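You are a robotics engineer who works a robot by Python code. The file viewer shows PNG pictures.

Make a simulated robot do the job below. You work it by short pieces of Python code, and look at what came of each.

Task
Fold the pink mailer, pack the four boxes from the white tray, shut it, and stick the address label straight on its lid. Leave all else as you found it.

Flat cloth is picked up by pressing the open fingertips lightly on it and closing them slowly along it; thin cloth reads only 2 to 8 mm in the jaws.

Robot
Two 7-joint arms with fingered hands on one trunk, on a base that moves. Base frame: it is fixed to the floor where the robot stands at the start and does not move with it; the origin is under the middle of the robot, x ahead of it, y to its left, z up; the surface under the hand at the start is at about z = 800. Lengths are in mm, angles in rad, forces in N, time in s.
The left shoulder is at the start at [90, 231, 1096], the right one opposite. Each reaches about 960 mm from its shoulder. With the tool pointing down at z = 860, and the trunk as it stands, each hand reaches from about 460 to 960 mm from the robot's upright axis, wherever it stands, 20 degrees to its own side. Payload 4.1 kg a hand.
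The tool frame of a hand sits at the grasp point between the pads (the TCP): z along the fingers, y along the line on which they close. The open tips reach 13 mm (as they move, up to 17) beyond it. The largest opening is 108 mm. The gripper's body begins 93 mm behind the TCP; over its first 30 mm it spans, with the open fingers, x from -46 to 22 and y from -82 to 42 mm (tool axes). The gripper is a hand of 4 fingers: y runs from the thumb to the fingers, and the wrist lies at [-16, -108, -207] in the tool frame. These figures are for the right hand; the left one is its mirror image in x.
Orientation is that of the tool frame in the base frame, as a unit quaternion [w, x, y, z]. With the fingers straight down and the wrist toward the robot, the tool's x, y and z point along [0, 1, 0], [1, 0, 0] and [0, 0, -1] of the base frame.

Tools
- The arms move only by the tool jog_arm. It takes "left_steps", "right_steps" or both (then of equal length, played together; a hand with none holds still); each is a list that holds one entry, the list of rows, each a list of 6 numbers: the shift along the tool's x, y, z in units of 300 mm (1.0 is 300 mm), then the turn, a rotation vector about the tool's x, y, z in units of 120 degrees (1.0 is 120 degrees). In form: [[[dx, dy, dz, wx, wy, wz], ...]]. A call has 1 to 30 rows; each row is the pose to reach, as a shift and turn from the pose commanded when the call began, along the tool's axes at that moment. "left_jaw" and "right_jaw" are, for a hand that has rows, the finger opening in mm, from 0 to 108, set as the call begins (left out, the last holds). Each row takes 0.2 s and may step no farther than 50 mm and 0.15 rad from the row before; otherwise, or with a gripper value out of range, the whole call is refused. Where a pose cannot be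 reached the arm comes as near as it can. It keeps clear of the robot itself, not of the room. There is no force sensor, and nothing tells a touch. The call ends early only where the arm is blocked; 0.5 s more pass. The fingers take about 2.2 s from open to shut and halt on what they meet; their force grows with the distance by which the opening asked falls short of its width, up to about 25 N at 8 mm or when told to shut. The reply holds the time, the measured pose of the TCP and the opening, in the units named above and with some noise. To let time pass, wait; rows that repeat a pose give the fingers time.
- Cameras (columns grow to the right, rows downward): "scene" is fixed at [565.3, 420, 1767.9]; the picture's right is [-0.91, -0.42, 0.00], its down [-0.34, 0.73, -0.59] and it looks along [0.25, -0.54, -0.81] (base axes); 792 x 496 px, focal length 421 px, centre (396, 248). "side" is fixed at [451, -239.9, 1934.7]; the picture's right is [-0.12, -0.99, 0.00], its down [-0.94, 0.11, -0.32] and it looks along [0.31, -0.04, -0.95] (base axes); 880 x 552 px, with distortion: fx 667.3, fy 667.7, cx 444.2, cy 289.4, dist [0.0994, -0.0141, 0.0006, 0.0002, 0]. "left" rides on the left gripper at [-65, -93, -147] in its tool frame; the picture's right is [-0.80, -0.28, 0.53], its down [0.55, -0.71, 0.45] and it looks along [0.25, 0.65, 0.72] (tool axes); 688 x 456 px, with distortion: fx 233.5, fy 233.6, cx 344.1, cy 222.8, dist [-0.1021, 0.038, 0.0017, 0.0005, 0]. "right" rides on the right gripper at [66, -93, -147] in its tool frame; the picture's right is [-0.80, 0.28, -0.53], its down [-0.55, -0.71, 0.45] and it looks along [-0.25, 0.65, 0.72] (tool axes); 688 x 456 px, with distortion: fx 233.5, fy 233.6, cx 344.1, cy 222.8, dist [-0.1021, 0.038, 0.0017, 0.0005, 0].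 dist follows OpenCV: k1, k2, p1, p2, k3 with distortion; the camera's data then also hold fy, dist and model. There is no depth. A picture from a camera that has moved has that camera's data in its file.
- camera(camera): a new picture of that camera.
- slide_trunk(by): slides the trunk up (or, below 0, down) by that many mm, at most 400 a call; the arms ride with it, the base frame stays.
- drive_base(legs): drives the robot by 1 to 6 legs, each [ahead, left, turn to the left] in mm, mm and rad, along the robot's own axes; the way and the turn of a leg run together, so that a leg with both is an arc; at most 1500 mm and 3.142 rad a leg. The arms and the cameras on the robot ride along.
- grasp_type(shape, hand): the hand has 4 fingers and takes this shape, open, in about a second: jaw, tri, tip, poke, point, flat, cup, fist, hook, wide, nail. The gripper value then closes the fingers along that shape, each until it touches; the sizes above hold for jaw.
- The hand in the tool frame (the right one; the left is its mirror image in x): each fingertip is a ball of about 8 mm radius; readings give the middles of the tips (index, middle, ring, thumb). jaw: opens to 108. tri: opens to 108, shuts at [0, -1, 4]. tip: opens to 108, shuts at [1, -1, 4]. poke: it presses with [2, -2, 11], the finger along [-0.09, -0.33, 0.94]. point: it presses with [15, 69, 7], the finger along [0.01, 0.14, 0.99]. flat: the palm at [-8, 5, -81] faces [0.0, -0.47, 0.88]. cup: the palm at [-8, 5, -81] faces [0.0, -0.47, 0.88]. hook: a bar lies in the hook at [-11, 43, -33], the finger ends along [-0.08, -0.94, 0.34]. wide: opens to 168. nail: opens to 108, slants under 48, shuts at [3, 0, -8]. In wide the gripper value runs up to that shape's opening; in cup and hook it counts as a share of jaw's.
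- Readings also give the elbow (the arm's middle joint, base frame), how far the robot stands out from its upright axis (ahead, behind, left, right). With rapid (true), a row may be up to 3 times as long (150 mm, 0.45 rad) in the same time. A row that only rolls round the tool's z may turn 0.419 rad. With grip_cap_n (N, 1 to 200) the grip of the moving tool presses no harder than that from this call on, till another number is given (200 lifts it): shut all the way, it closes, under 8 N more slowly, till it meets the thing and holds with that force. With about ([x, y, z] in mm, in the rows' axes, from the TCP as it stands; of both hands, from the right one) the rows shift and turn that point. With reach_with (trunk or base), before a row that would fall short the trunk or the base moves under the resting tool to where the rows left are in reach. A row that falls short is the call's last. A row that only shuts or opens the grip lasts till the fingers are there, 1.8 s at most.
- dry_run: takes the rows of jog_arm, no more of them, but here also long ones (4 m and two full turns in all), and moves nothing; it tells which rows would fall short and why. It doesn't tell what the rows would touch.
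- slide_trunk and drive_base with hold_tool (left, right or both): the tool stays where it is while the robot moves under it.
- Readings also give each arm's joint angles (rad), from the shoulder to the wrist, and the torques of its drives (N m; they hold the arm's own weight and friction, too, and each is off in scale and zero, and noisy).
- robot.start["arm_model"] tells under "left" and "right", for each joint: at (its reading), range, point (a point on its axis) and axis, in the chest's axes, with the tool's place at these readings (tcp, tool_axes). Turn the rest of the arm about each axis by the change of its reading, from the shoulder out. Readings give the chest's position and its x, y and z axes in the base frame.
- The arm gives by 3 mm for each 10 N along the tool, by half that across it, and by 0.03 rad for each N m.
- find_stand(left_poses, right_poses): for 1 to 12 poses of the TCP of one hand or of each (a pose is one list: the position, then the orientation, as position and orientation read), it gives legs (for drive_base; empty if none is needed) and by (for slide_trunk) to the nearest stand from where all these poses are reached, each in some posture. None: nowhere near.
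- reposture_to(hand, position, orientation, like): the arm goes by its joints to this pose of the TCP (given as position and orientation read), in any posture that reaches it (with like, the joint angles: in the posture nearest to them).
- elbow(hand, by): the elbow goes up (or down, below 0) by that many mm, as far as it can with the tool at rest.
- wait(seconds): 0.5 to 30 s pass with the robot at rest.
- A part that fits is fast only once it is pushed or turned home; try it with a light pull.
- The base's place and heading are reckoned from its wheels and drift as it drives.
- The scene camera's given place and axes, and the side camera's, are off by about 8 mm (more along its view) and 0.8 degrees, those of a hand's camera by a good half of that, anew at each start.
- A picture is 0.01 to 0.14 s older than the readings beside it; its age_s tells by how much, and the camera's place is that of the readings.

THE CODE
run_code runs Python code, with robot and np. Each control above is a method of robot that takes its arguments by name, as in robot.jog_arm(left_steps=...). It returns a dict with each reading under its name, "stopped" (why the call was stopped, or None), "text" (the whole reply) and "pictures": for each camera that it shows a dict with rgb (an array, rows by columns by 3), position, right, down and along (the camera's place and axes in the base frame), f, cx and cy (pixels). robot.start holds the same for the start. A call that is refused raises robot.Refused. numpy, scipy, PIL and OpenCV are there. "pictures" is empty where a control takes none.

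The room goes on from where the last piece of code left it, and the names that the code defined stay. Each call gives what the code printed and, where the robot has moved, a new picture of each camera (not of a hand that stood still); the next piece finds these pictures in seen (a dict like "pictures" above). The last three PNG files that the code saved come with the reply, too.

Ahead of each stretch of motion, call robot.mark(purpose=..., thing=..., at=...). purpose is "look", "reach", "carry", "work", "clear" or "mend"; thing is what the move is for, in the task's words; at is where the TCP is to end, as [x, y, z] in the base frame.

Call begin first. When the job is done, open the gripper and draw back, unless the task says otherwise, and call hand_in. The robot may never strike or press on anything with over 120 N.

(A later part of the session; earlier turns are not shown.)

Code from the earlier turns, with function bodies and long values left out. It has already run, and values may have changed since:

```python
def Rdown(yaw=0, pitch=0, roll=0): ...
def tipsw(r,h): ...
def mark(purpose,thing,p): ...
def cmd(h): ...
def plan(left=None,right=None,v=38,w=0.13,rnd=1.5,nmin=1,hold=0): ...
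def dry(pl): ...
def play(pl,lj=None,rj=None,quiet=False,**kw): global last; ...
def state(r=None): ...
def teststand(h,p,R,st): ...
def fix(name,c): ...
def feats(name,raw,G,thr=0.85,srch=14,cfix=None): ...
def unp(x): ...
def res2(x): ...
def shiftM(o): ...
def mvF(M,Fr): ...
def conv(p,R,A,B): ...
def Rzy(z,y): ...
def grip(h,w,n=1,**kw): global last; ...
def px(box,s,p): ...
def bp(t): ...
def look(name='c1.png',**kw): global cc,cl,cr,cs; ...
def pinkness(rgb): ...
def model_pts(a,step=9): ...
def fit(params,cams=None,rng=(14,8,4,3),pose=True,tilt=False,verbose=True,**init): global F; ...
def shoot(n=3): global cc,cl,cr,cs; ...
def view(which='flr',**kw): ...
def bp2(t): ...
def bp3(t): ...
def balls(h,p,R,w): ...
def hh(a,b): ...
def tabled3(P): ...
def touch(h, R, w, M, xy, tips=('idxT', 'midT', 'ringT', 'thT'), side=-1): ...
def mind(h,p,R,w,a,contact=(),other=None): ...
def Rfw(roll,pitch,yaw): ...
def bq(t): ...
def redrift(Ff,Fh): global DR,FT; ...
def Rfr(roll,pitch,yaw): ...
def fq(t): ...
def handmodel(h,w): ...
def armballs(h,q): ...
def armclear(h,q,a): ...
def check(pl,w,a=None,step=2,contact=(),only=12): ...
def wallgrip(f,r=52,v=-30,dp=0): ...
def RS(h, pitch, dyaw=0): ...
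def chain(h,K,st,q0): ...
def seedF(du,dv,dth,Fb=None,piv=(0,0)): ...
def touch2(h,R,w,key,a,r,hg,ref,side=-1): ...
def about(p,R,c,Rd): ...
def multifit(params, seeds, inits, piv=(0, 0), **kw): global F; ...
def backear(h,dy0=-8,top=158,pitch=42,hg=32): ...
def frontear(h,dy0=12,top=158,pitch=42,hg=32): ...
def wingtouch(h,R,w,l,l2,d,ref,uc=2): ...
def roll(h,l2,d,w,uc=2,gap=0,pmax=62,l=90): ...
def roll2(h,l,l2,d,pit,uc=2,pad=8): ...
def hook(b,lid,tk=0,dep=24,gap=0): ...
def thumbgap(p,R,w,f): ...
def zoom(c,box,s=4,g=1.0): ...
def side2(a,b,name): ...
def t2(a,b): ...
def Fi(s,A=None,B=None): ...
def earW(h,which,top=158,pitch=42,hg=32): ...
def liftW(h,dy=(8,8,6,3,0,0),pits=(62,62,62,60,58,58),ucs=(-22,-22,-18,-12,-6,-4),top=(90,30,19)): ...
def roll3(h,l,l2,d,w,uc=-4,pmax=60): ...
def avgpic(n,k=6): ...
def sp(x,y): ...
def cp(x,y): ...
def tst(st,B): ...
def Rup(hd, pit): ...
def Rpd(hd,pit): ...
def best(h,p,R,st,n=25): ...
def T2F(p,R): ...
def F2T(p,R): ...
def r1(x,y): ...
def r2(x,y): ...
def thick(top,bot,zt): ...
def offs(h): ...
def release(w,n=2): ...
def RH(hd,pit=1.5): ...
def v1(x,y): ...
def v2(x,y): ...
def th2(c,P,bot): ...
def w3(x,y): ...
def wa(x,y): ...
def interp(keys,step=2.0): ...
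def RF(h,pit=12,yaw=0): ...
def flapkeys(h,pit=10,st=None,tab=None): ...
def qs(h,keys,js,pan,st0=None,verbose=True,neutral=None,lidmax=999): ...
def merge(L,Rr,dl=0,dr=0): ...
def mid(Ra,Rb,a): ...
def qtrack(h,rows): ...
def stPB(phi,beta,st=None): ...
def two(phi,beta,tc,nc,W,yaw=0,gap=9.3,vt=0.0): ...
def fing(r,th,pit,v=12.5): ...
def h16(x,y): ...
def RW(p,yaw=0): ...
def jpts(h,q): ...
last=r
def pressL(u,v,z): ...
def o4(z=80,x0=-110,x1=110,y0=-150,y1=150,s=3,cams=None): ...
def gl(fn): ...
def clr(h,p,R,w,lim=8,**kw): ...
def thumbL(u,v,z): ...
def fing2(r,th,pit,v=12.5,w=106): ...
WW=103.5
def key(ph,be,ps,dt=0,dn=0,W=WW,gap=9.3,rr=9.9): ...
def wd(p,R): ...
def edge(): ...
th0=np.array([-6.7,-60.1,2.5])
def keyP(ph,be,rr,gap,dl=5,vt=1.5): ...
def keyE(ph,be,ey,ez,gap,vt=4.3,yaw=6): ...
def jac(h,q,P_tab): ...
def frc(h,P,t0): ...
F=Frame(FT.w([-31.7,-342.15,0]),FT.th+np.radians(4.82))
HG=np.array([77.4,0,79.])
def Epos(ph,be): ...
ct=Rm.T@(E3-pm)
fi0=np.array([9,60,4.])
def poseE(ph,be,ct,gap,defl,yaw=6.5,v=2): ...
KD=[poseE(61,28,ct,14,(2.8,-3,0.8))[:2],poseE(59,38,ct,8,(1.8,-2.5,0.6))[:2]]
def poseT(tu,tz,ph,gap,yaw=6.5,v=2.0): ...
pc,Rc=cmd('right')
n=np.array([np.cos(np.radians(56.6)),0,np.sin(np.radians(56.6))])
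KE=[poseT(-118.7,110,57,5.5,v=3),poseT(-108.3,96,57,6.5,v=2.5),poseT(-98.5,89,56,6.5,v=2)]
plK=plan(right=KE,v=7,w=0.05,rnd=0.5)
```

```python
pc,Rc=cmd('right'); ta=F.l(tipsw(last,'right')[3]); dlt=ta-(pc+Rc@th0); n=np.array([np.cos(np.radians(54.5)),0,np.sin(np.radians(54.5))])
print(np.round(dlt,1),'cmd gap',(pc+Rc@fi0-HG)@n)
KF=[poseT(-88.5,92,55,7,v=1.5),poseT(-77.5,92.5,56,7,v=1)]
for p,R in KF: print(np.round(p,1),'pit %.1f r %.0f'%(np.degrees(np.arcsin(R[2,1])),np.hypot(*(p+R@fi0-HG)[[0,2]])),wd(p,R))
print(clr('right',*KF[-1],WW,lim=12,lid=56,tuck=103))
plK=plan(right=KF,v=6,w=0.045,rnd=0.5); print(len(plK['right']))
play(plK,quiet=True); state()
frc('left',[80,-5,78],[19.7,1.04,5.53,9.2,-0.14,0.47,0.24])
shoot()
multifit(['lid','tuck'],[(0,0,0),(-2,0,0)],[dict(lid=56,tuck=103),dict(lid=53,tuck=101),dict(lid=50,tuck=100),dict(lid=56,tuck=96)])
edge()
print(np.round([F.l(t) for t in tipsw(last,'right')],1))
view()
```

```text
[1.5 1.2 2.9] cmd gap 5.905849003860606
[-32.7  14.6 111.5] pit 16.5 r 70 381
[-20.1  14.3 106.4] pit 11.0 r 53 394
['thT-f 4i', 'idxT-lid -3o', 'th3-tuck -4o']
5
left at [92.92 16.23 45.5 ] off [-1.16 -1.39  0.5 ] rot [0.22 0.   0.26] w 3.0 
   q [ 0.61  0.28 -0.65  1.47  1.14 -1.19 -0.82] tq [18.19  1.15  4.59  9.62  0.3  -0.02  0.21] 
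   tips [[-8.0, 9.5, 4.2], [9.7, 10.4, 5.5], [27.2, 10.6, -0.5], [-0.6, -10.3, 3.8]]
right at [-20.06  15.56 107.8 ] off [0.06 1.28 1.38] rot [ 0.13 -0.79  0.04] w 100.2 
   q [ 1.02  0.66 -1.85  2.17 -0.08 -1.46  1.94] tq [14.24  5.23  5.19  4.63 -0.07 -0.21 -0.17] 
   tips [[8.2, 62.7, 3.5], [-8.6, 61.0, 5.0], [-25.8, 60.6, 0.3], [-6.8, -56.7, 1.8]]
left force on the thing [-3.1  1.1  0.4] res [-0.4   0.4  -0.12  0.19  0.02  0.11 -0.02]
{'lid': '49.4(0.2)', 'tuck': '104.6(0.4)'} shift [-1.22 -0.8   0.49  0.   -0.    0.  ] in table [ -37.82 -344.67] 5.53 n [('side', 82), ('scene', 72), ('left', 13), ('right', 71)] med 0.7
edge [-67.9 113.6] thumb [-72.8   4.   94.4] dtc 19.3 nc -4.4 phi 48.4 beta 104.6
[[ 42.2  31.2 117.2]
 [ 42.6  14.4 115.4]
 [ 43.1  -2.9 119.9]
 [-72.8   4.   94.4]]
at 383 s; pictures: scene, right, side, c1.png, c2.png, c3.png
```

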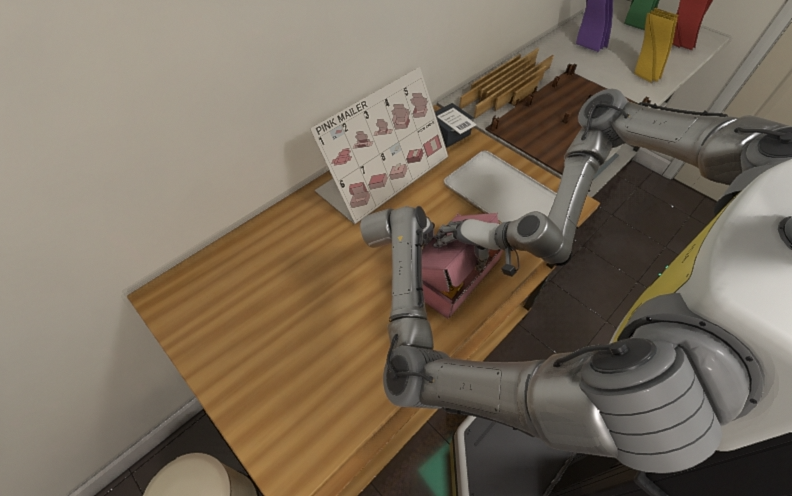

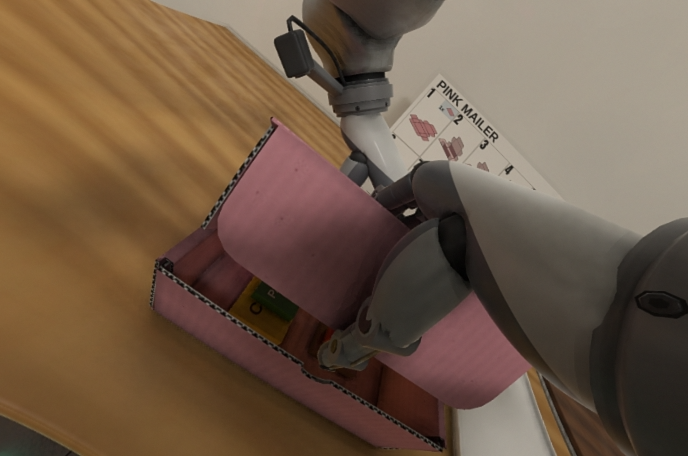

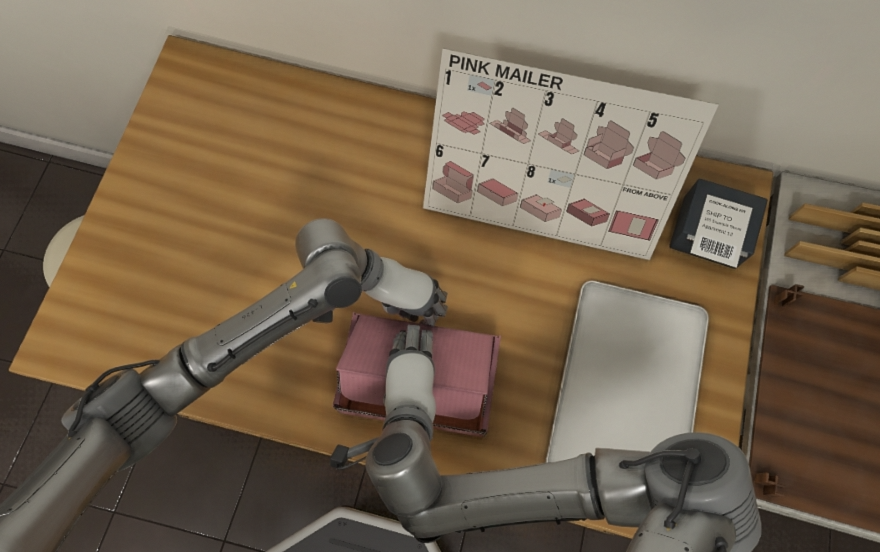

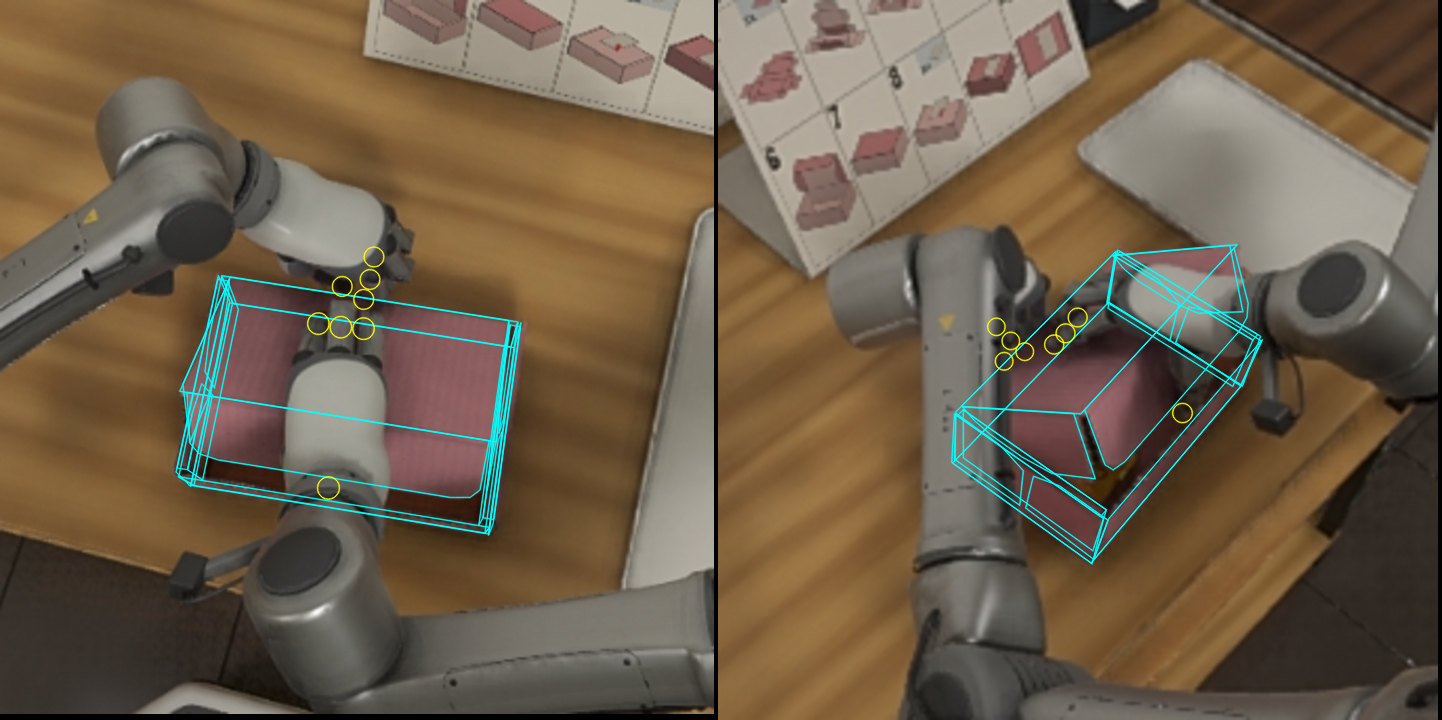

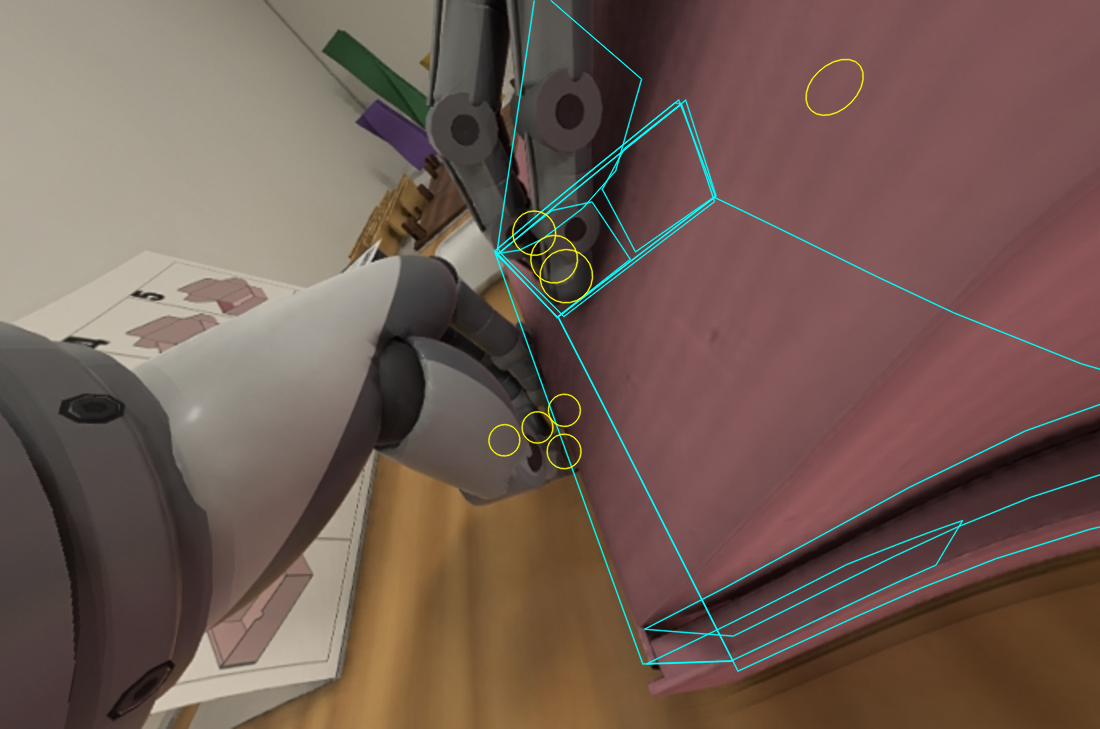

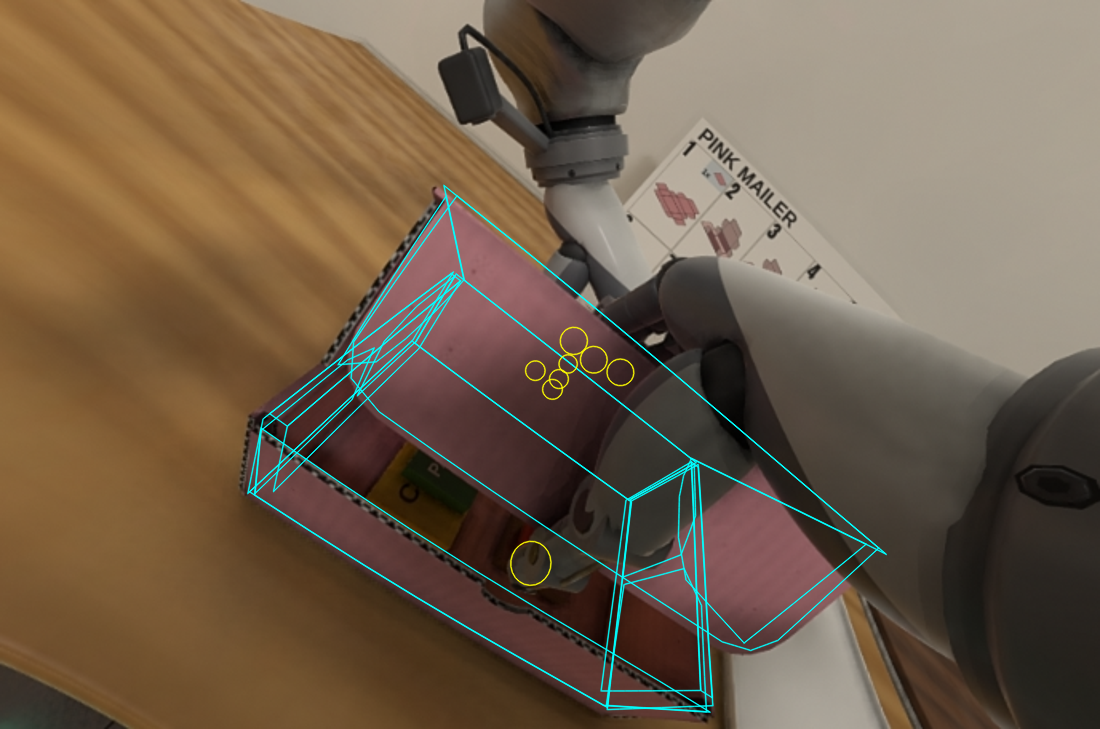

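```python
Rl=RS('left',30)
def lidpress(r,ph,pen=0,v=86,R=None,w=4):
    R=Rl if R is None else R
    a=np.radians(ph); d=np.array([-np.sin(a),0,np.cos(a)]); n=np.array([np.cos(a),0,np.sin(a)])
    B,rad,nm=balls('left',np.zeros(3),R,w)
    i=np.argmin(B@n-rad); off=(B@n-rad)[i]
    c=HG+r*d+np.array([0,v,0])+n*(0.9-pen)
    p=c-(B[i]-rad[i]*n); p[1]=v
    return p,nm[i]
for ph in (48.4,55,62,68,80,90): print(ph,lidpress(120,ph))
pL,RL=cmd('left')
keysL=[(np.array([108,30,62.]),RL,18),(np.array([112,85,125.]),mid(RL,Rl,0.5)),(np.array([55,92,178.]),Rl),(lidpress(120,48.4,-6)[0],Rl,20),(lidpress(120,48.4,0)[0],Rl,6)]
plL=plan(left=keysL,v=34,w=0.1,rnd=1.0); print(len(plL['left']))
check(plL,{'left':4,'right':WW},only=22,step=1)
qtrack('left',plL['left'])
rr_=dry(plL)
```

```text
48.4 (array([ -3.78,  86.  , 175.42]), 'thT')
55 (array([-13.42,  86.  , 165.43]), 'thT')
62 (array([-22.31,  86.  , 153.69]), 'thT')
68 (array([-28.75,  86.  , 142.83]), 'thT')
80 (array([-38.05,  86.  , 119.41]), 'thT')
90 (array([-41.94,  86.  ,  98.75]), 'thT')
11
l 0 [100.  22.  51.] (2.1, 'idx2-lid') 
l 1 [108.  34.  66.] (11.1, 'idx2-lid') 
l 2 [110.  55.  90.] (15.9, 'idxT-lid') 
l 8 [ 10.  87. 180.] (12.0, 'thT-lid') 
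l 9 [ -2.  86. 178.] (2.9, 'thT-lid') 
l 10 [ -4.  86. 175.] (-0.1, 'thT-lid') 
left 0 [ 0.73  0.43 -0.89  1.47  1.33 -0.99 -0.75] 0.83
left 3 [ 0.67  0.58 -0.73  1.61  1.53 -1.   -0.84] 0.98
left 6 [ 0.46  0.65 -0.53  1.92  1.59 -0.97 -0.78] 0.69
left 9 [ 0.38  0.68 -0.58  2.09  1.49 -0.91 -0.68] 0.52
left 10 [ 0.37  0.68 -0.58  2.09  1.49 -0.91 -0.69] 0.52
rows 11 every row is in reach
left fingertips at the last pose, as now bent (base frame): [[687.0, -134.0, 976.0], [704.0, -140.0, 976.0], [721.0, -143.0, 981.0], [699.0, -119.0, 966.0]]
at 383 s; pictures: scene, side
```

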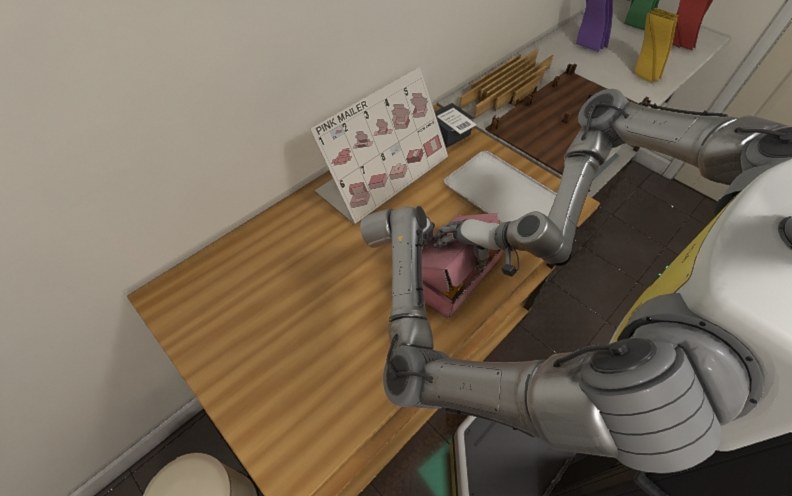

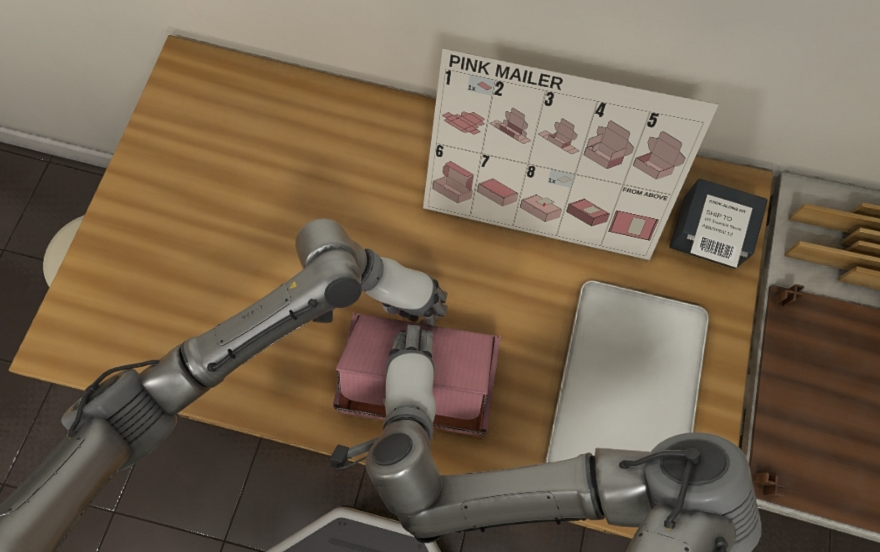

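```python
def hhd(pl_,pr_,wl=4,wr=WW):
    B1,r1,n1=balls('left',pl_[0],pl_[1],wl); B2,r2,n2=balls('right',pr_[0],pr_[1],wr)
    D_=np.linalg.norm(B1[:,None]-B2[None],axis=2)-r1[:,None]-r2[None]; i,j=np.unravel_index(D_.argmin(),D_.shape)
    return round(float(D_.min()),1),n1[i],n2[j]
pr_=cmd('right')
ds=[hhd(x,pr_) for x in plL['left']]; print(ds)
def thumbR(tu,tz,pit,v=1.0,yaw=6.5):
    R=Rdown(yaw,pit); return np.array([tu,v,tz])-R@th0,R
print(np.round(pr_[0]+pr_[1]@th0,1))
for ph,pit,tu in [(52,14,-76.5),(57,19,-77),(62,23,-78),(67,25,-80)]:
    print(ph,hhd((lidpress(120,ph)[0],Rl),thumbR(tu,93,pit)),clr('right',*thumbR(tu,93,pit),WW,lim=8,lid=ph+1,tuck=103),wd(*thumbR(tu,93,pit)))
if min(d[0] for d in ds)>8:
    mark('reach','pink mailer lid',lidpress(120,48.4)[0])
    play(plL,quiet=True); state()
    shoot(); fit(['lid','tuck']); edge(); view()
```

```text
[(23.5, 'idx1', 'mid2'), (30.3, 'idx1', 'mid2'), (37.1, 'idx1', 'mid2'), (51.8, 'idx2', 'idx2'), (50.6, 'idxT', 'idx2'), (43.3, 'idxT', 'idx1'), (38.9, 'idxT', 'idx1'), (32.2, 'idxT', 'idx1'), (27.6, 'idx2', 'idx1'), (24.8, 'mid2', 'idx1'), (24.1, 'mid2', 'idx1')]
[-76.3   2.4  92.5]
52 (24.3, 'mid2', 'idx1') ['thT-f 5i', 'idxT-lid -1o', 'th3-tuck -3o'] 389
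57 (24.7, 'mid2', 'idx1') ['thT-f 4i', 'thT-tuck -6o'] 383
62 (25.7, 'mid2', 'idx1') ['thT-f 4i', 'thT-tuck -2o'] 380
67 (26.4, 'mid2', 'idx1') ['thT-f 4i', 'thT-tuck 1o'] 378
left at [ -3.82  85.78 174.7 ] off [-0.04 -0.22 -0.72] rot [ 0.33 -0.21 -0.07] w 2.2 
   q [ 0.27  0.47 -0.38  2.09  1.38 -1.18 -0.72] tq [13.25  4.49  4.5   8.61  0.26  0.55  0.28] 
   tips [[-7.9, 10.0, 5.0], [9.7, 10.4, 5.5], [27.2, 10.6, -0.5], [-0.6, -10.3, 3.8]]
right at [-17.94  14.86 108.6 ] off [ 0.83 -0.38  2.18] rot [ 0.1  -1.05 -0.06] w 100.8 
   q [ 1.02  0.66 -1.85  2.17 -0.08 -1.46  1.94] tq [12.75  4.01  4.02  5.32  0.45  0.22 -0.18] 
   tips [[8.8, 60.9, 3.9], [-10.2, 60.6, 3.5], [-25.8, 60.6, 0.3], [-6.8, -56.7, 1.8]]
{'lid': '49.7(0.2)', 'tuck': '104.3(0.3)'} shift [ 0.57 -0.49  0.42  0.   -0.    0.  ] in table [ -37.2 -345.1] 5.96 n [('side', 76), ('scene', 71), ('left', 84), ('right', 70)] med 0.82
edge [-68.4 113. ] thumb [-72.6   3.4  95. ] dtc 17.9 nc -4.5 phi 48.7 beta 104.3
at 386 s; pictures: scene, left, side, c1.png, c2.png, c3.png
```

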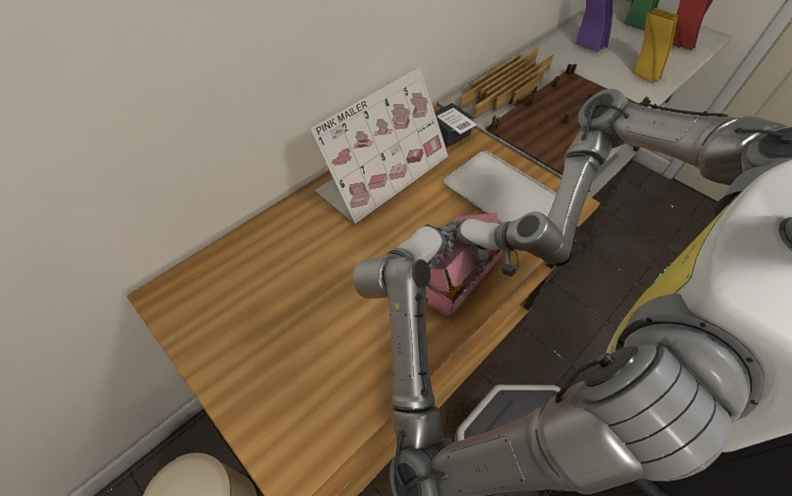

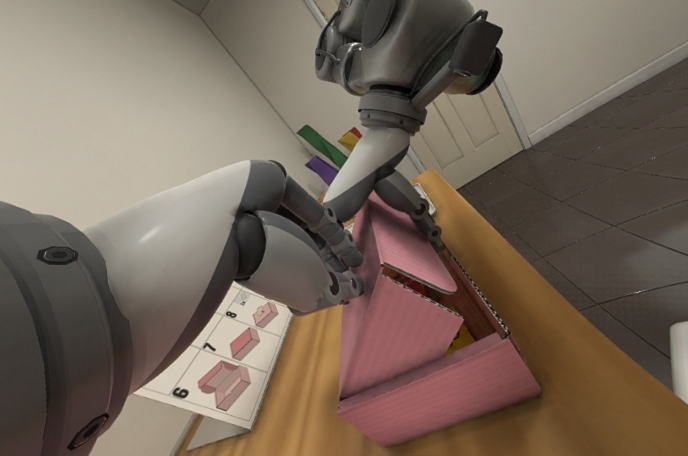

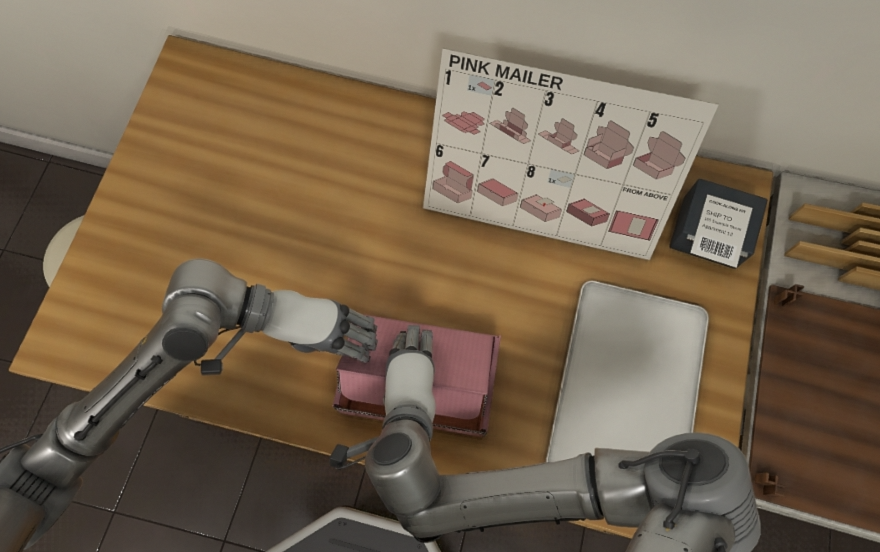

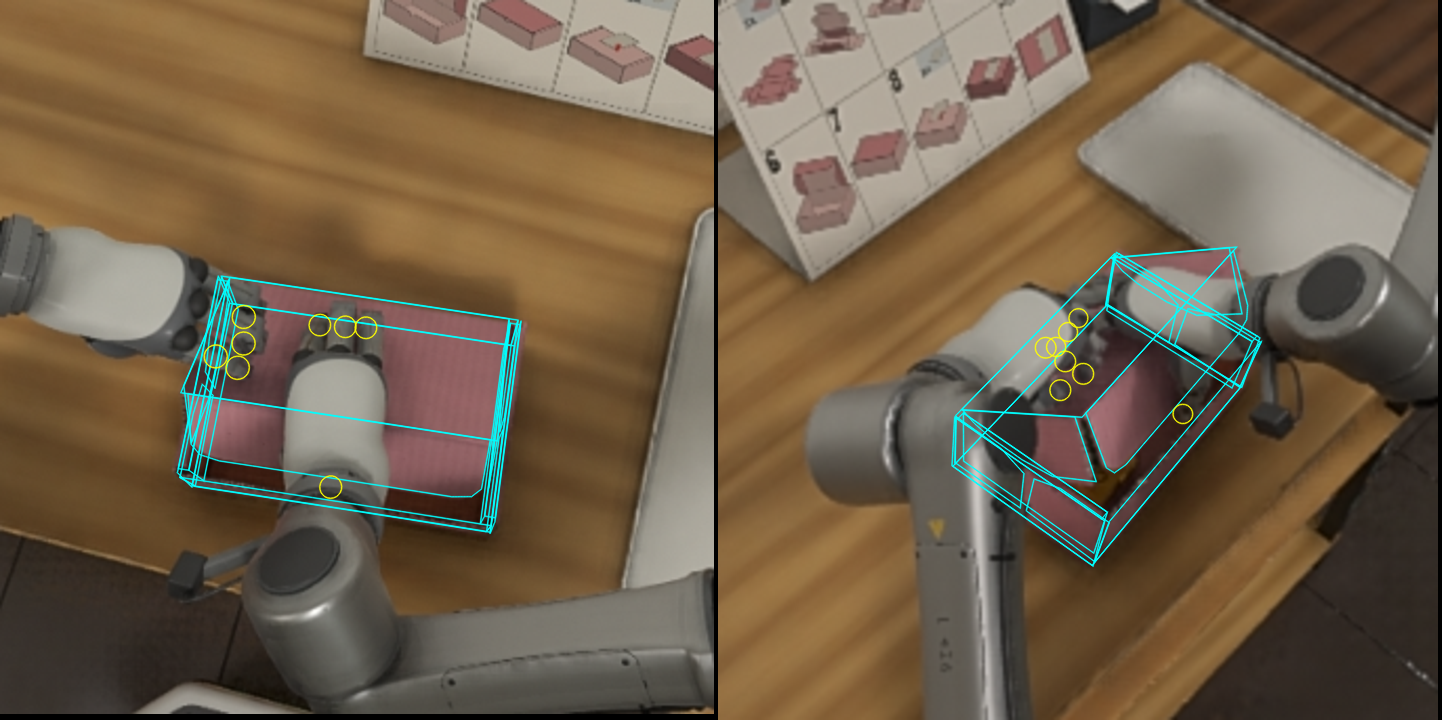

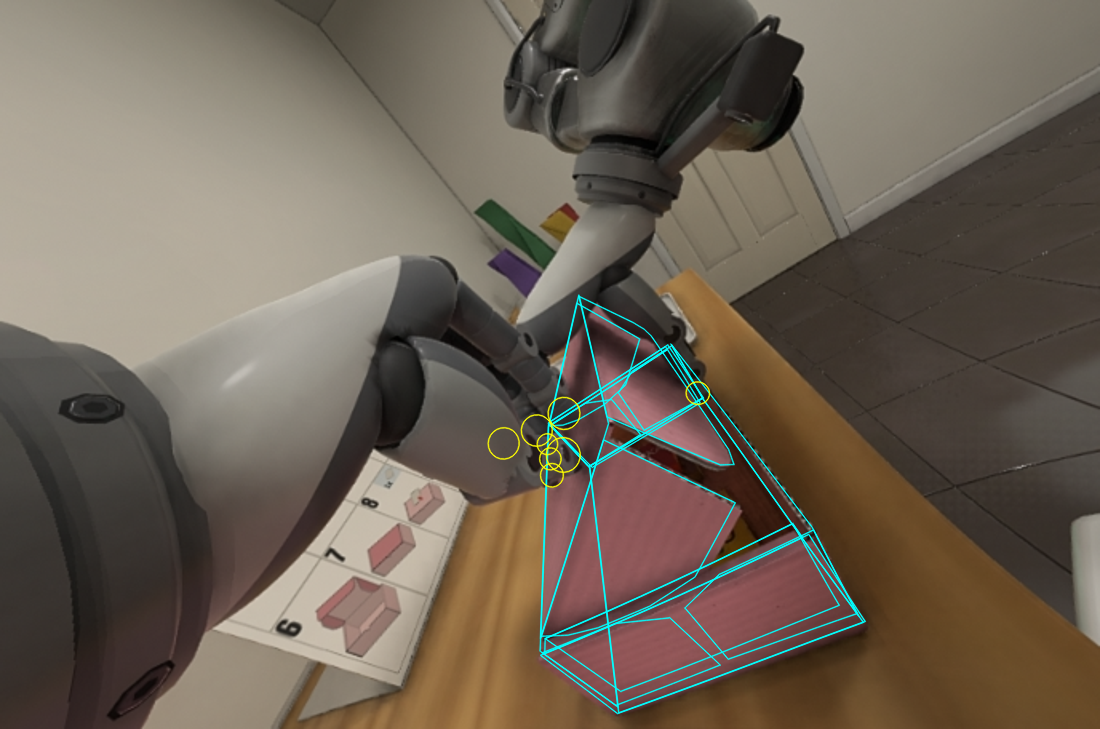

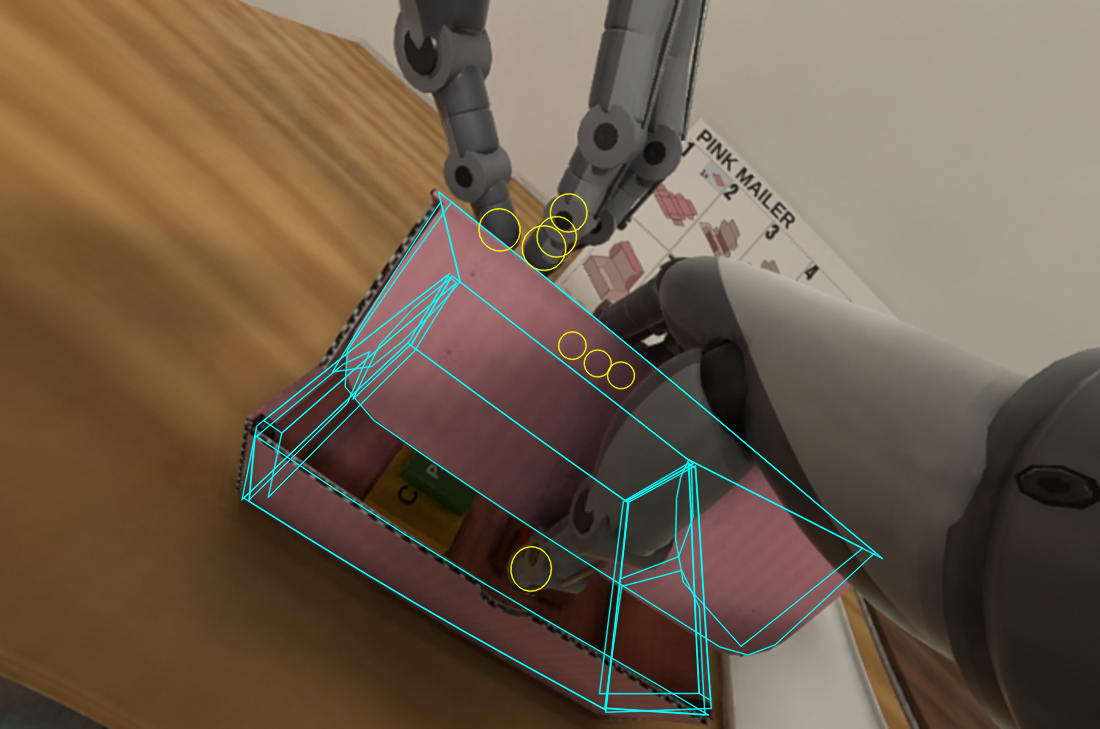

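```python
pc,Rc=cmd('right'); R2=Rdown(np.degrees(np.arctan2(Rc[1,1],Rc[0,1])),12)
t=pc+Rc@th0; p2=t-R2@th0-R2[:,1]*4
print(np.round(pc,1),np.round(p2,1))
Lp=plan(left=[(lidpress(121,53,1)[0],Rl),(lidpress(122,57,1.5)[0],Rl)],v=5,nmin=5)
Rq=plan(right=[(p2,R2)],v=1,nmin=5)
print(len(Lp['left']),len(Rq['right']))
plM=merge(Lp['left'],Rq['right'],0,0)
mark('work','pink mailer lid',lidpress(125,90)[0])
play(plM,rj=85,quiet=True); state()
shoot()
multifit(['lid','tuck'],[(0,0,0),(3,0,0)],[dict(lid=56,tuck=106),dict(lid=53,tuck=108),dict(lid=59,tuck=106)])
edge()
print(np.round([F.l(t) for t in tipsw(last,'right')],1))
view()
```

```text
[-19.2  15.9 106.4] [-23.4  15.5 106.6]
6 6
left at [-19.43  84.57 161.  ] off [-0.83 -1.43 -1.02] rot [ 0.47 -0.19 -0.01] w 3.1 
   q [ 0.22  0.47 -0.39  2.12  1.35 -1.16 -0.72] tq [11.74  3.88  4.    8.71  0.25  0.24  0.28] 
   tips [[-7.9, 10.0, 5.0], [9.7, 10.4, 5.5], [27.2, 10.6, -0.5], [-0.4, -12.4, 3.6]]
right at [-23.12  16.52 107.1 ] off [0.25 1.06 0.49] rot [ 0.13 -0.28 -0.21] w 97.2 
   q [ 1.01  0.66 -1.86  2.18 -0.1  -1.48  1.94] tq [15.96  3.26  6.8   6.53 -1.3  -0.25 -0.06] 
   tips [[8.6, 56.2, 5.7], [-10.1, 56.6, 5.5], [-26.6, 54.2, 0.3], [-5.8, -49.0, 2.6]]
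{'lid': '58.2(0.3)', 'tuck': '115.4(0.2)'} shift [-4.31 -1.63  1.01  0.   -0.    0.  ] in table [ -41.32 -347.17] 6.97 n [('side', 65), ('scene', 68), ('left', 73), ('right', 71)] med 0.57
edge [-58.2  87.7] thumb [-65.2   9.1  94.1] dtc -5.4 nc 7.8 phi 57.2 beta 115.4
[[ 36.8  31.3 113.5]
 [ 38.6  12.7 113.8]
 [ 36.4  -4.  118.3]
 [-65.2   9.1  94.1]]
at 388 s; pictures: scene, right, left, side, c1.png, c2.png, c3.png
```

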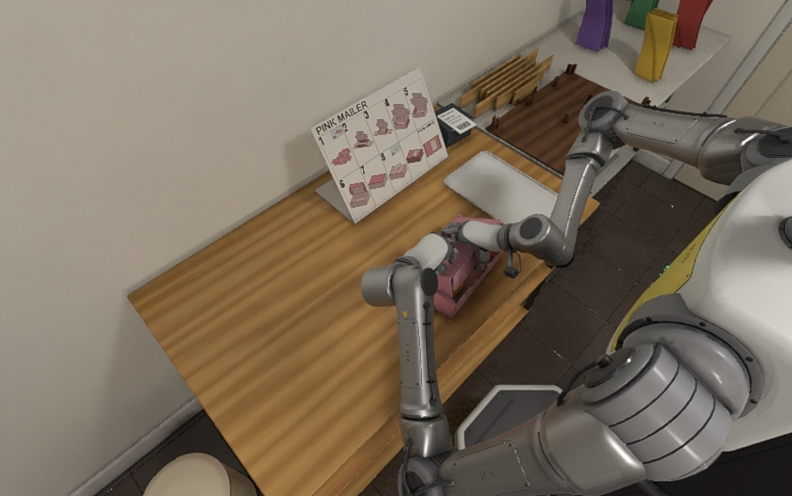

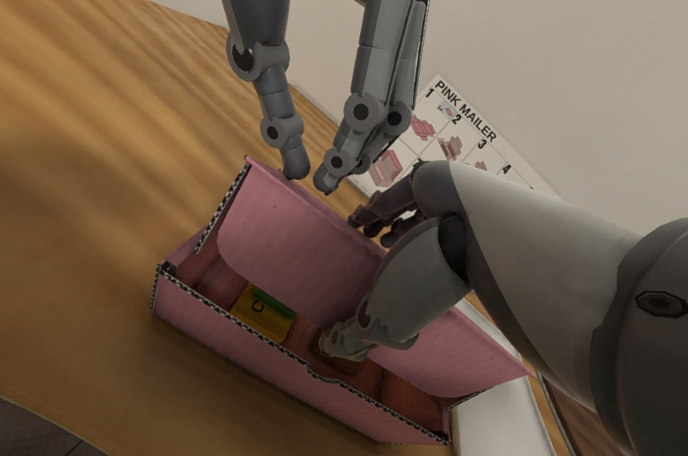

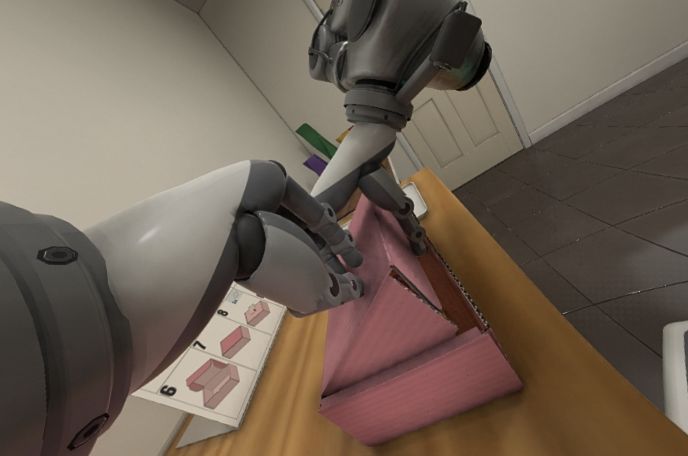

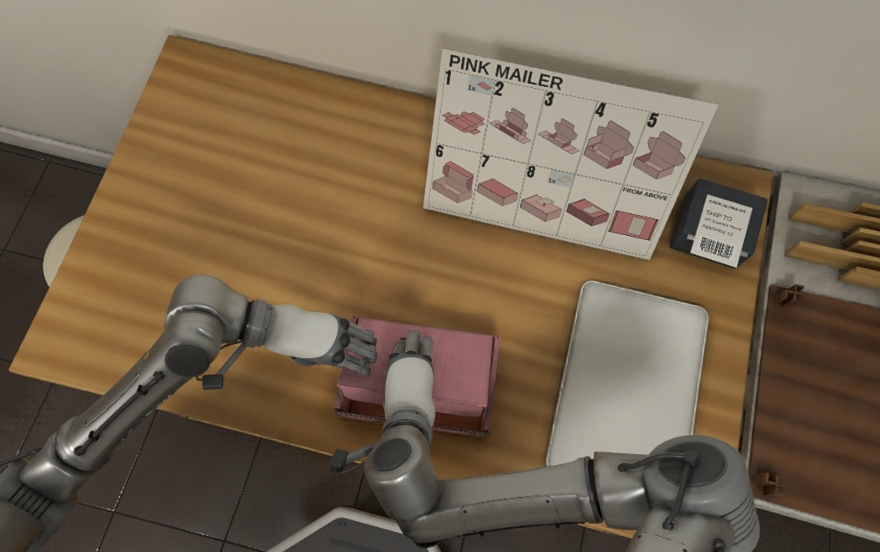

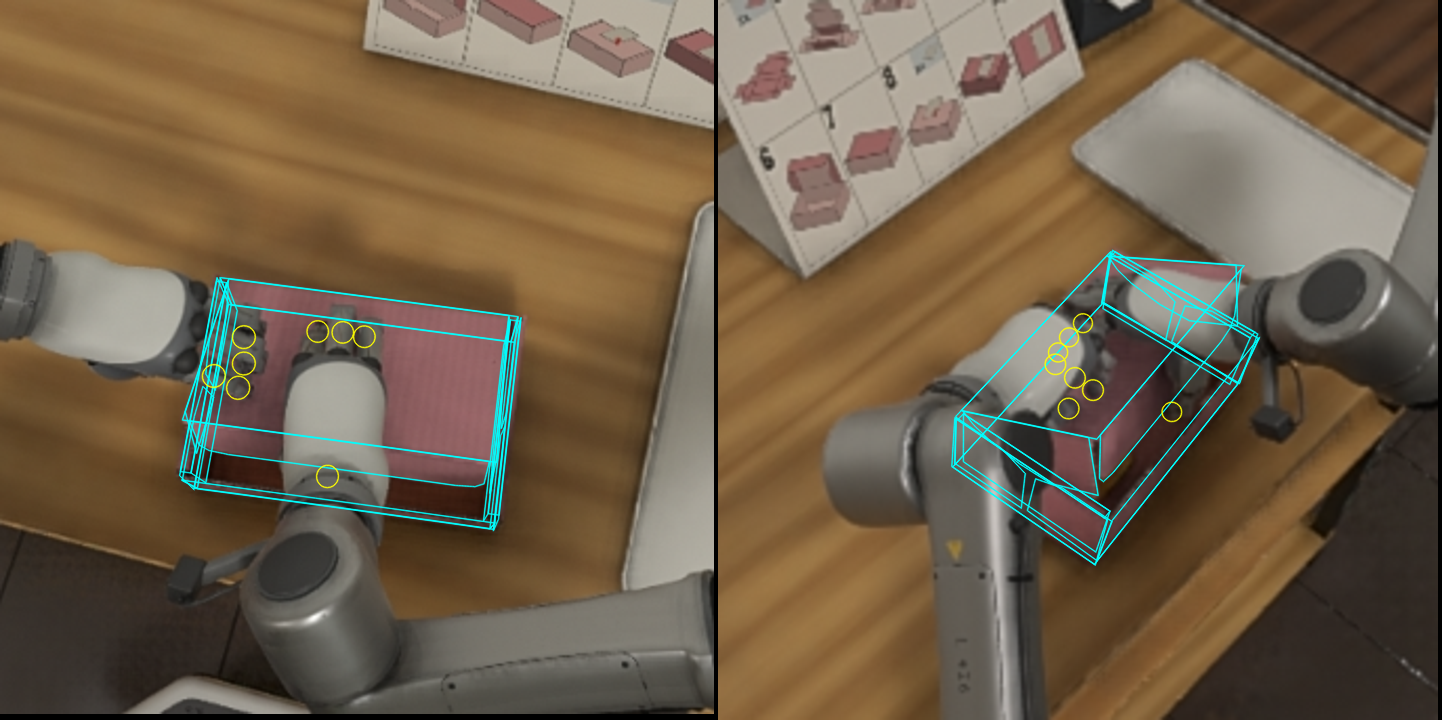

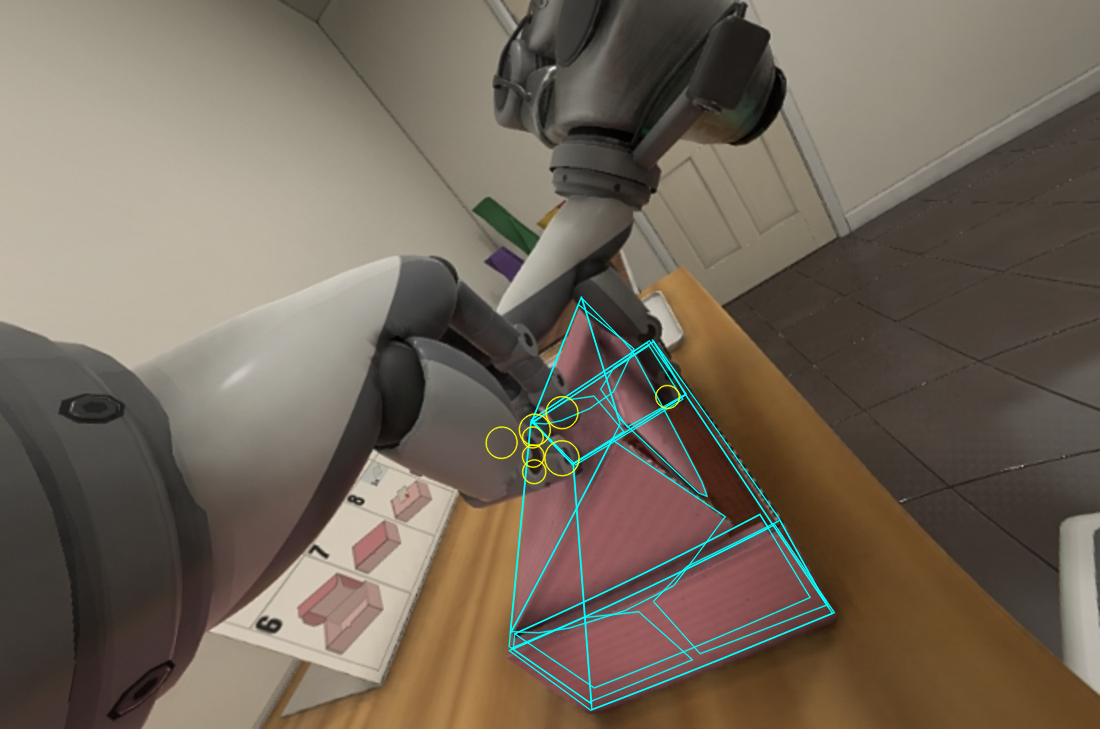

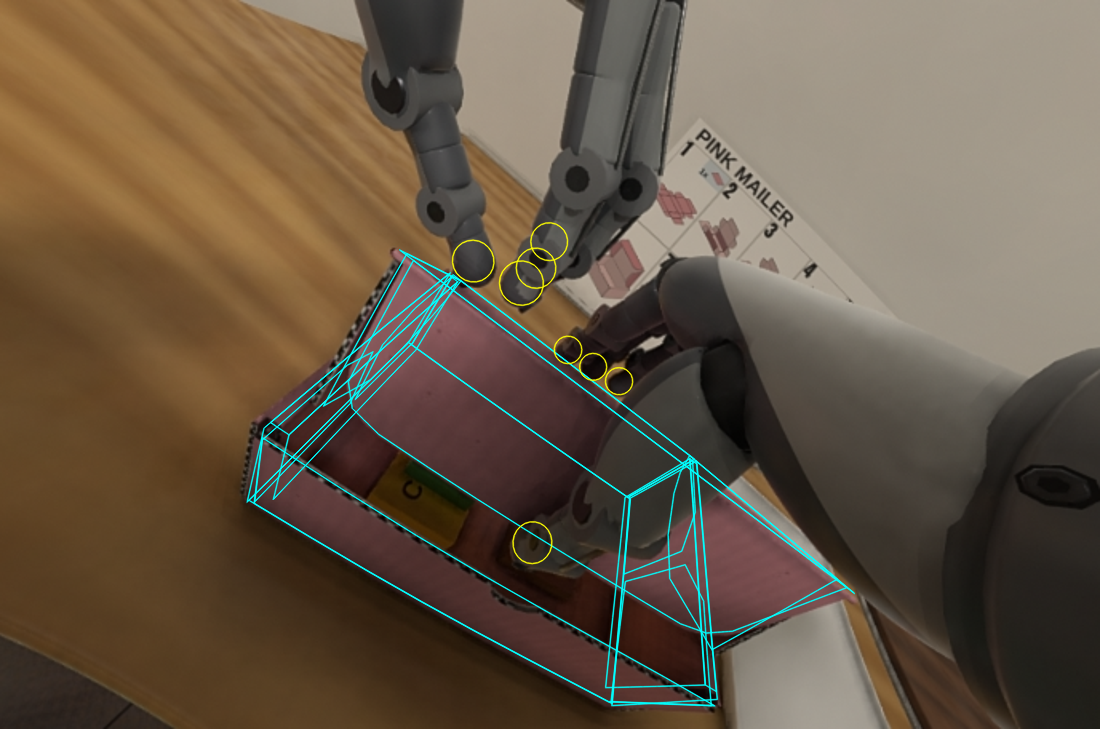

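```python
pc,Rc=cmd('right'); yw=np.degrees(np.arctan2(Rc[1,1],Rc[0,1])); R2=Rdown(yw,10)
tt=np.array([-6,-54,2.6]); p2=pc+Rc@tt-R2@tt
Lp=plan(left=[(lidpress(124,61,1)[0],Rl),(lidpress(124,66,1.5)[0],Rl)],v=6,nmin=4)
Rq=plan(right=[(p2,R2)],v=1,nmin=4)
print(np.round(cmd('left')[0],1),np.round(Lp['left'][-1][0],1),len(Lp['left']),len(Rq['right']))
plM=merge(Lp['left'],Rq['right'],0,0)
play(plM,rj=92,quiet=True); state()
shoot()
multifit(['lid','tuck'],[(0,0,0),(3,0,0)],[dict(lid=66,tuck=108),dict(lid=64,tuck=112),dict(lid=68,tuck=104)])
edge()
print(np.round([F.l(t) for t in tipsw(last,'right')],1))
view()
```

```text
[-12.7  87.9 162. ] [-31.   86.  146.8] 6 4
left at [-29.58  85.77 147.3 ] off [ 1.41 -0.23  0.52] rot [ 0.49 -0.17 -0.08] w 3.1 
   q [ 0.17  0.46 -0.42  2.15  1.3  -1.13 -0.73] tq [9.99 4.32 3.18 8.36 0.28 0.08 0.26] 
   tips [[-7.9, 10.0, 5.0], [9.7, 10.4, 5.5], [27.2, 10.6, -0.5], [-0.5, -9.0, 3.1]]
right at [-18.26  18.43 105.1 ] off [0.04 0.97 0.32] rot [-0.16 -0.28  0.19] w 97.1 
   q [ 1.02  0.67 -1.85  2.18 -0.05 -1.45  1.93] tq [18.58  4.51  8.64  5.72 -1.88 -0.3   0.07] 
   tips [[9.5, 52.5, 6.3], [-10.8, 56.9, 5.2], [-26.6, 54.2, 0.3], [-6.0, -49.9, 2.5]]
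{'lid': '66.2(0.4)', 'tuck': '112.4(0.2)'} shift [ 0.87  0.41  3.55  0.   -0.    0.  ] in table [ -37.53 -346.29] 10.52 n [('side', 68), ('scene', 60), ('left', 62), ('right', 74)] med 0.78
edge [-61.8  69. ] thumb [-69.5  12.3  93.8] dtc -24.5 nc 8.7 phi 65.2 beta 112.4
[[ 31.6  30.  108.2]
 [ 36.2   9.8 110.2]
 [ 33.   -6.1 114.5]
 [-69.5  12.3  93.8]]
at 390 s; pictures: scene, left, side, c1.png, c2.png, c3.png
```

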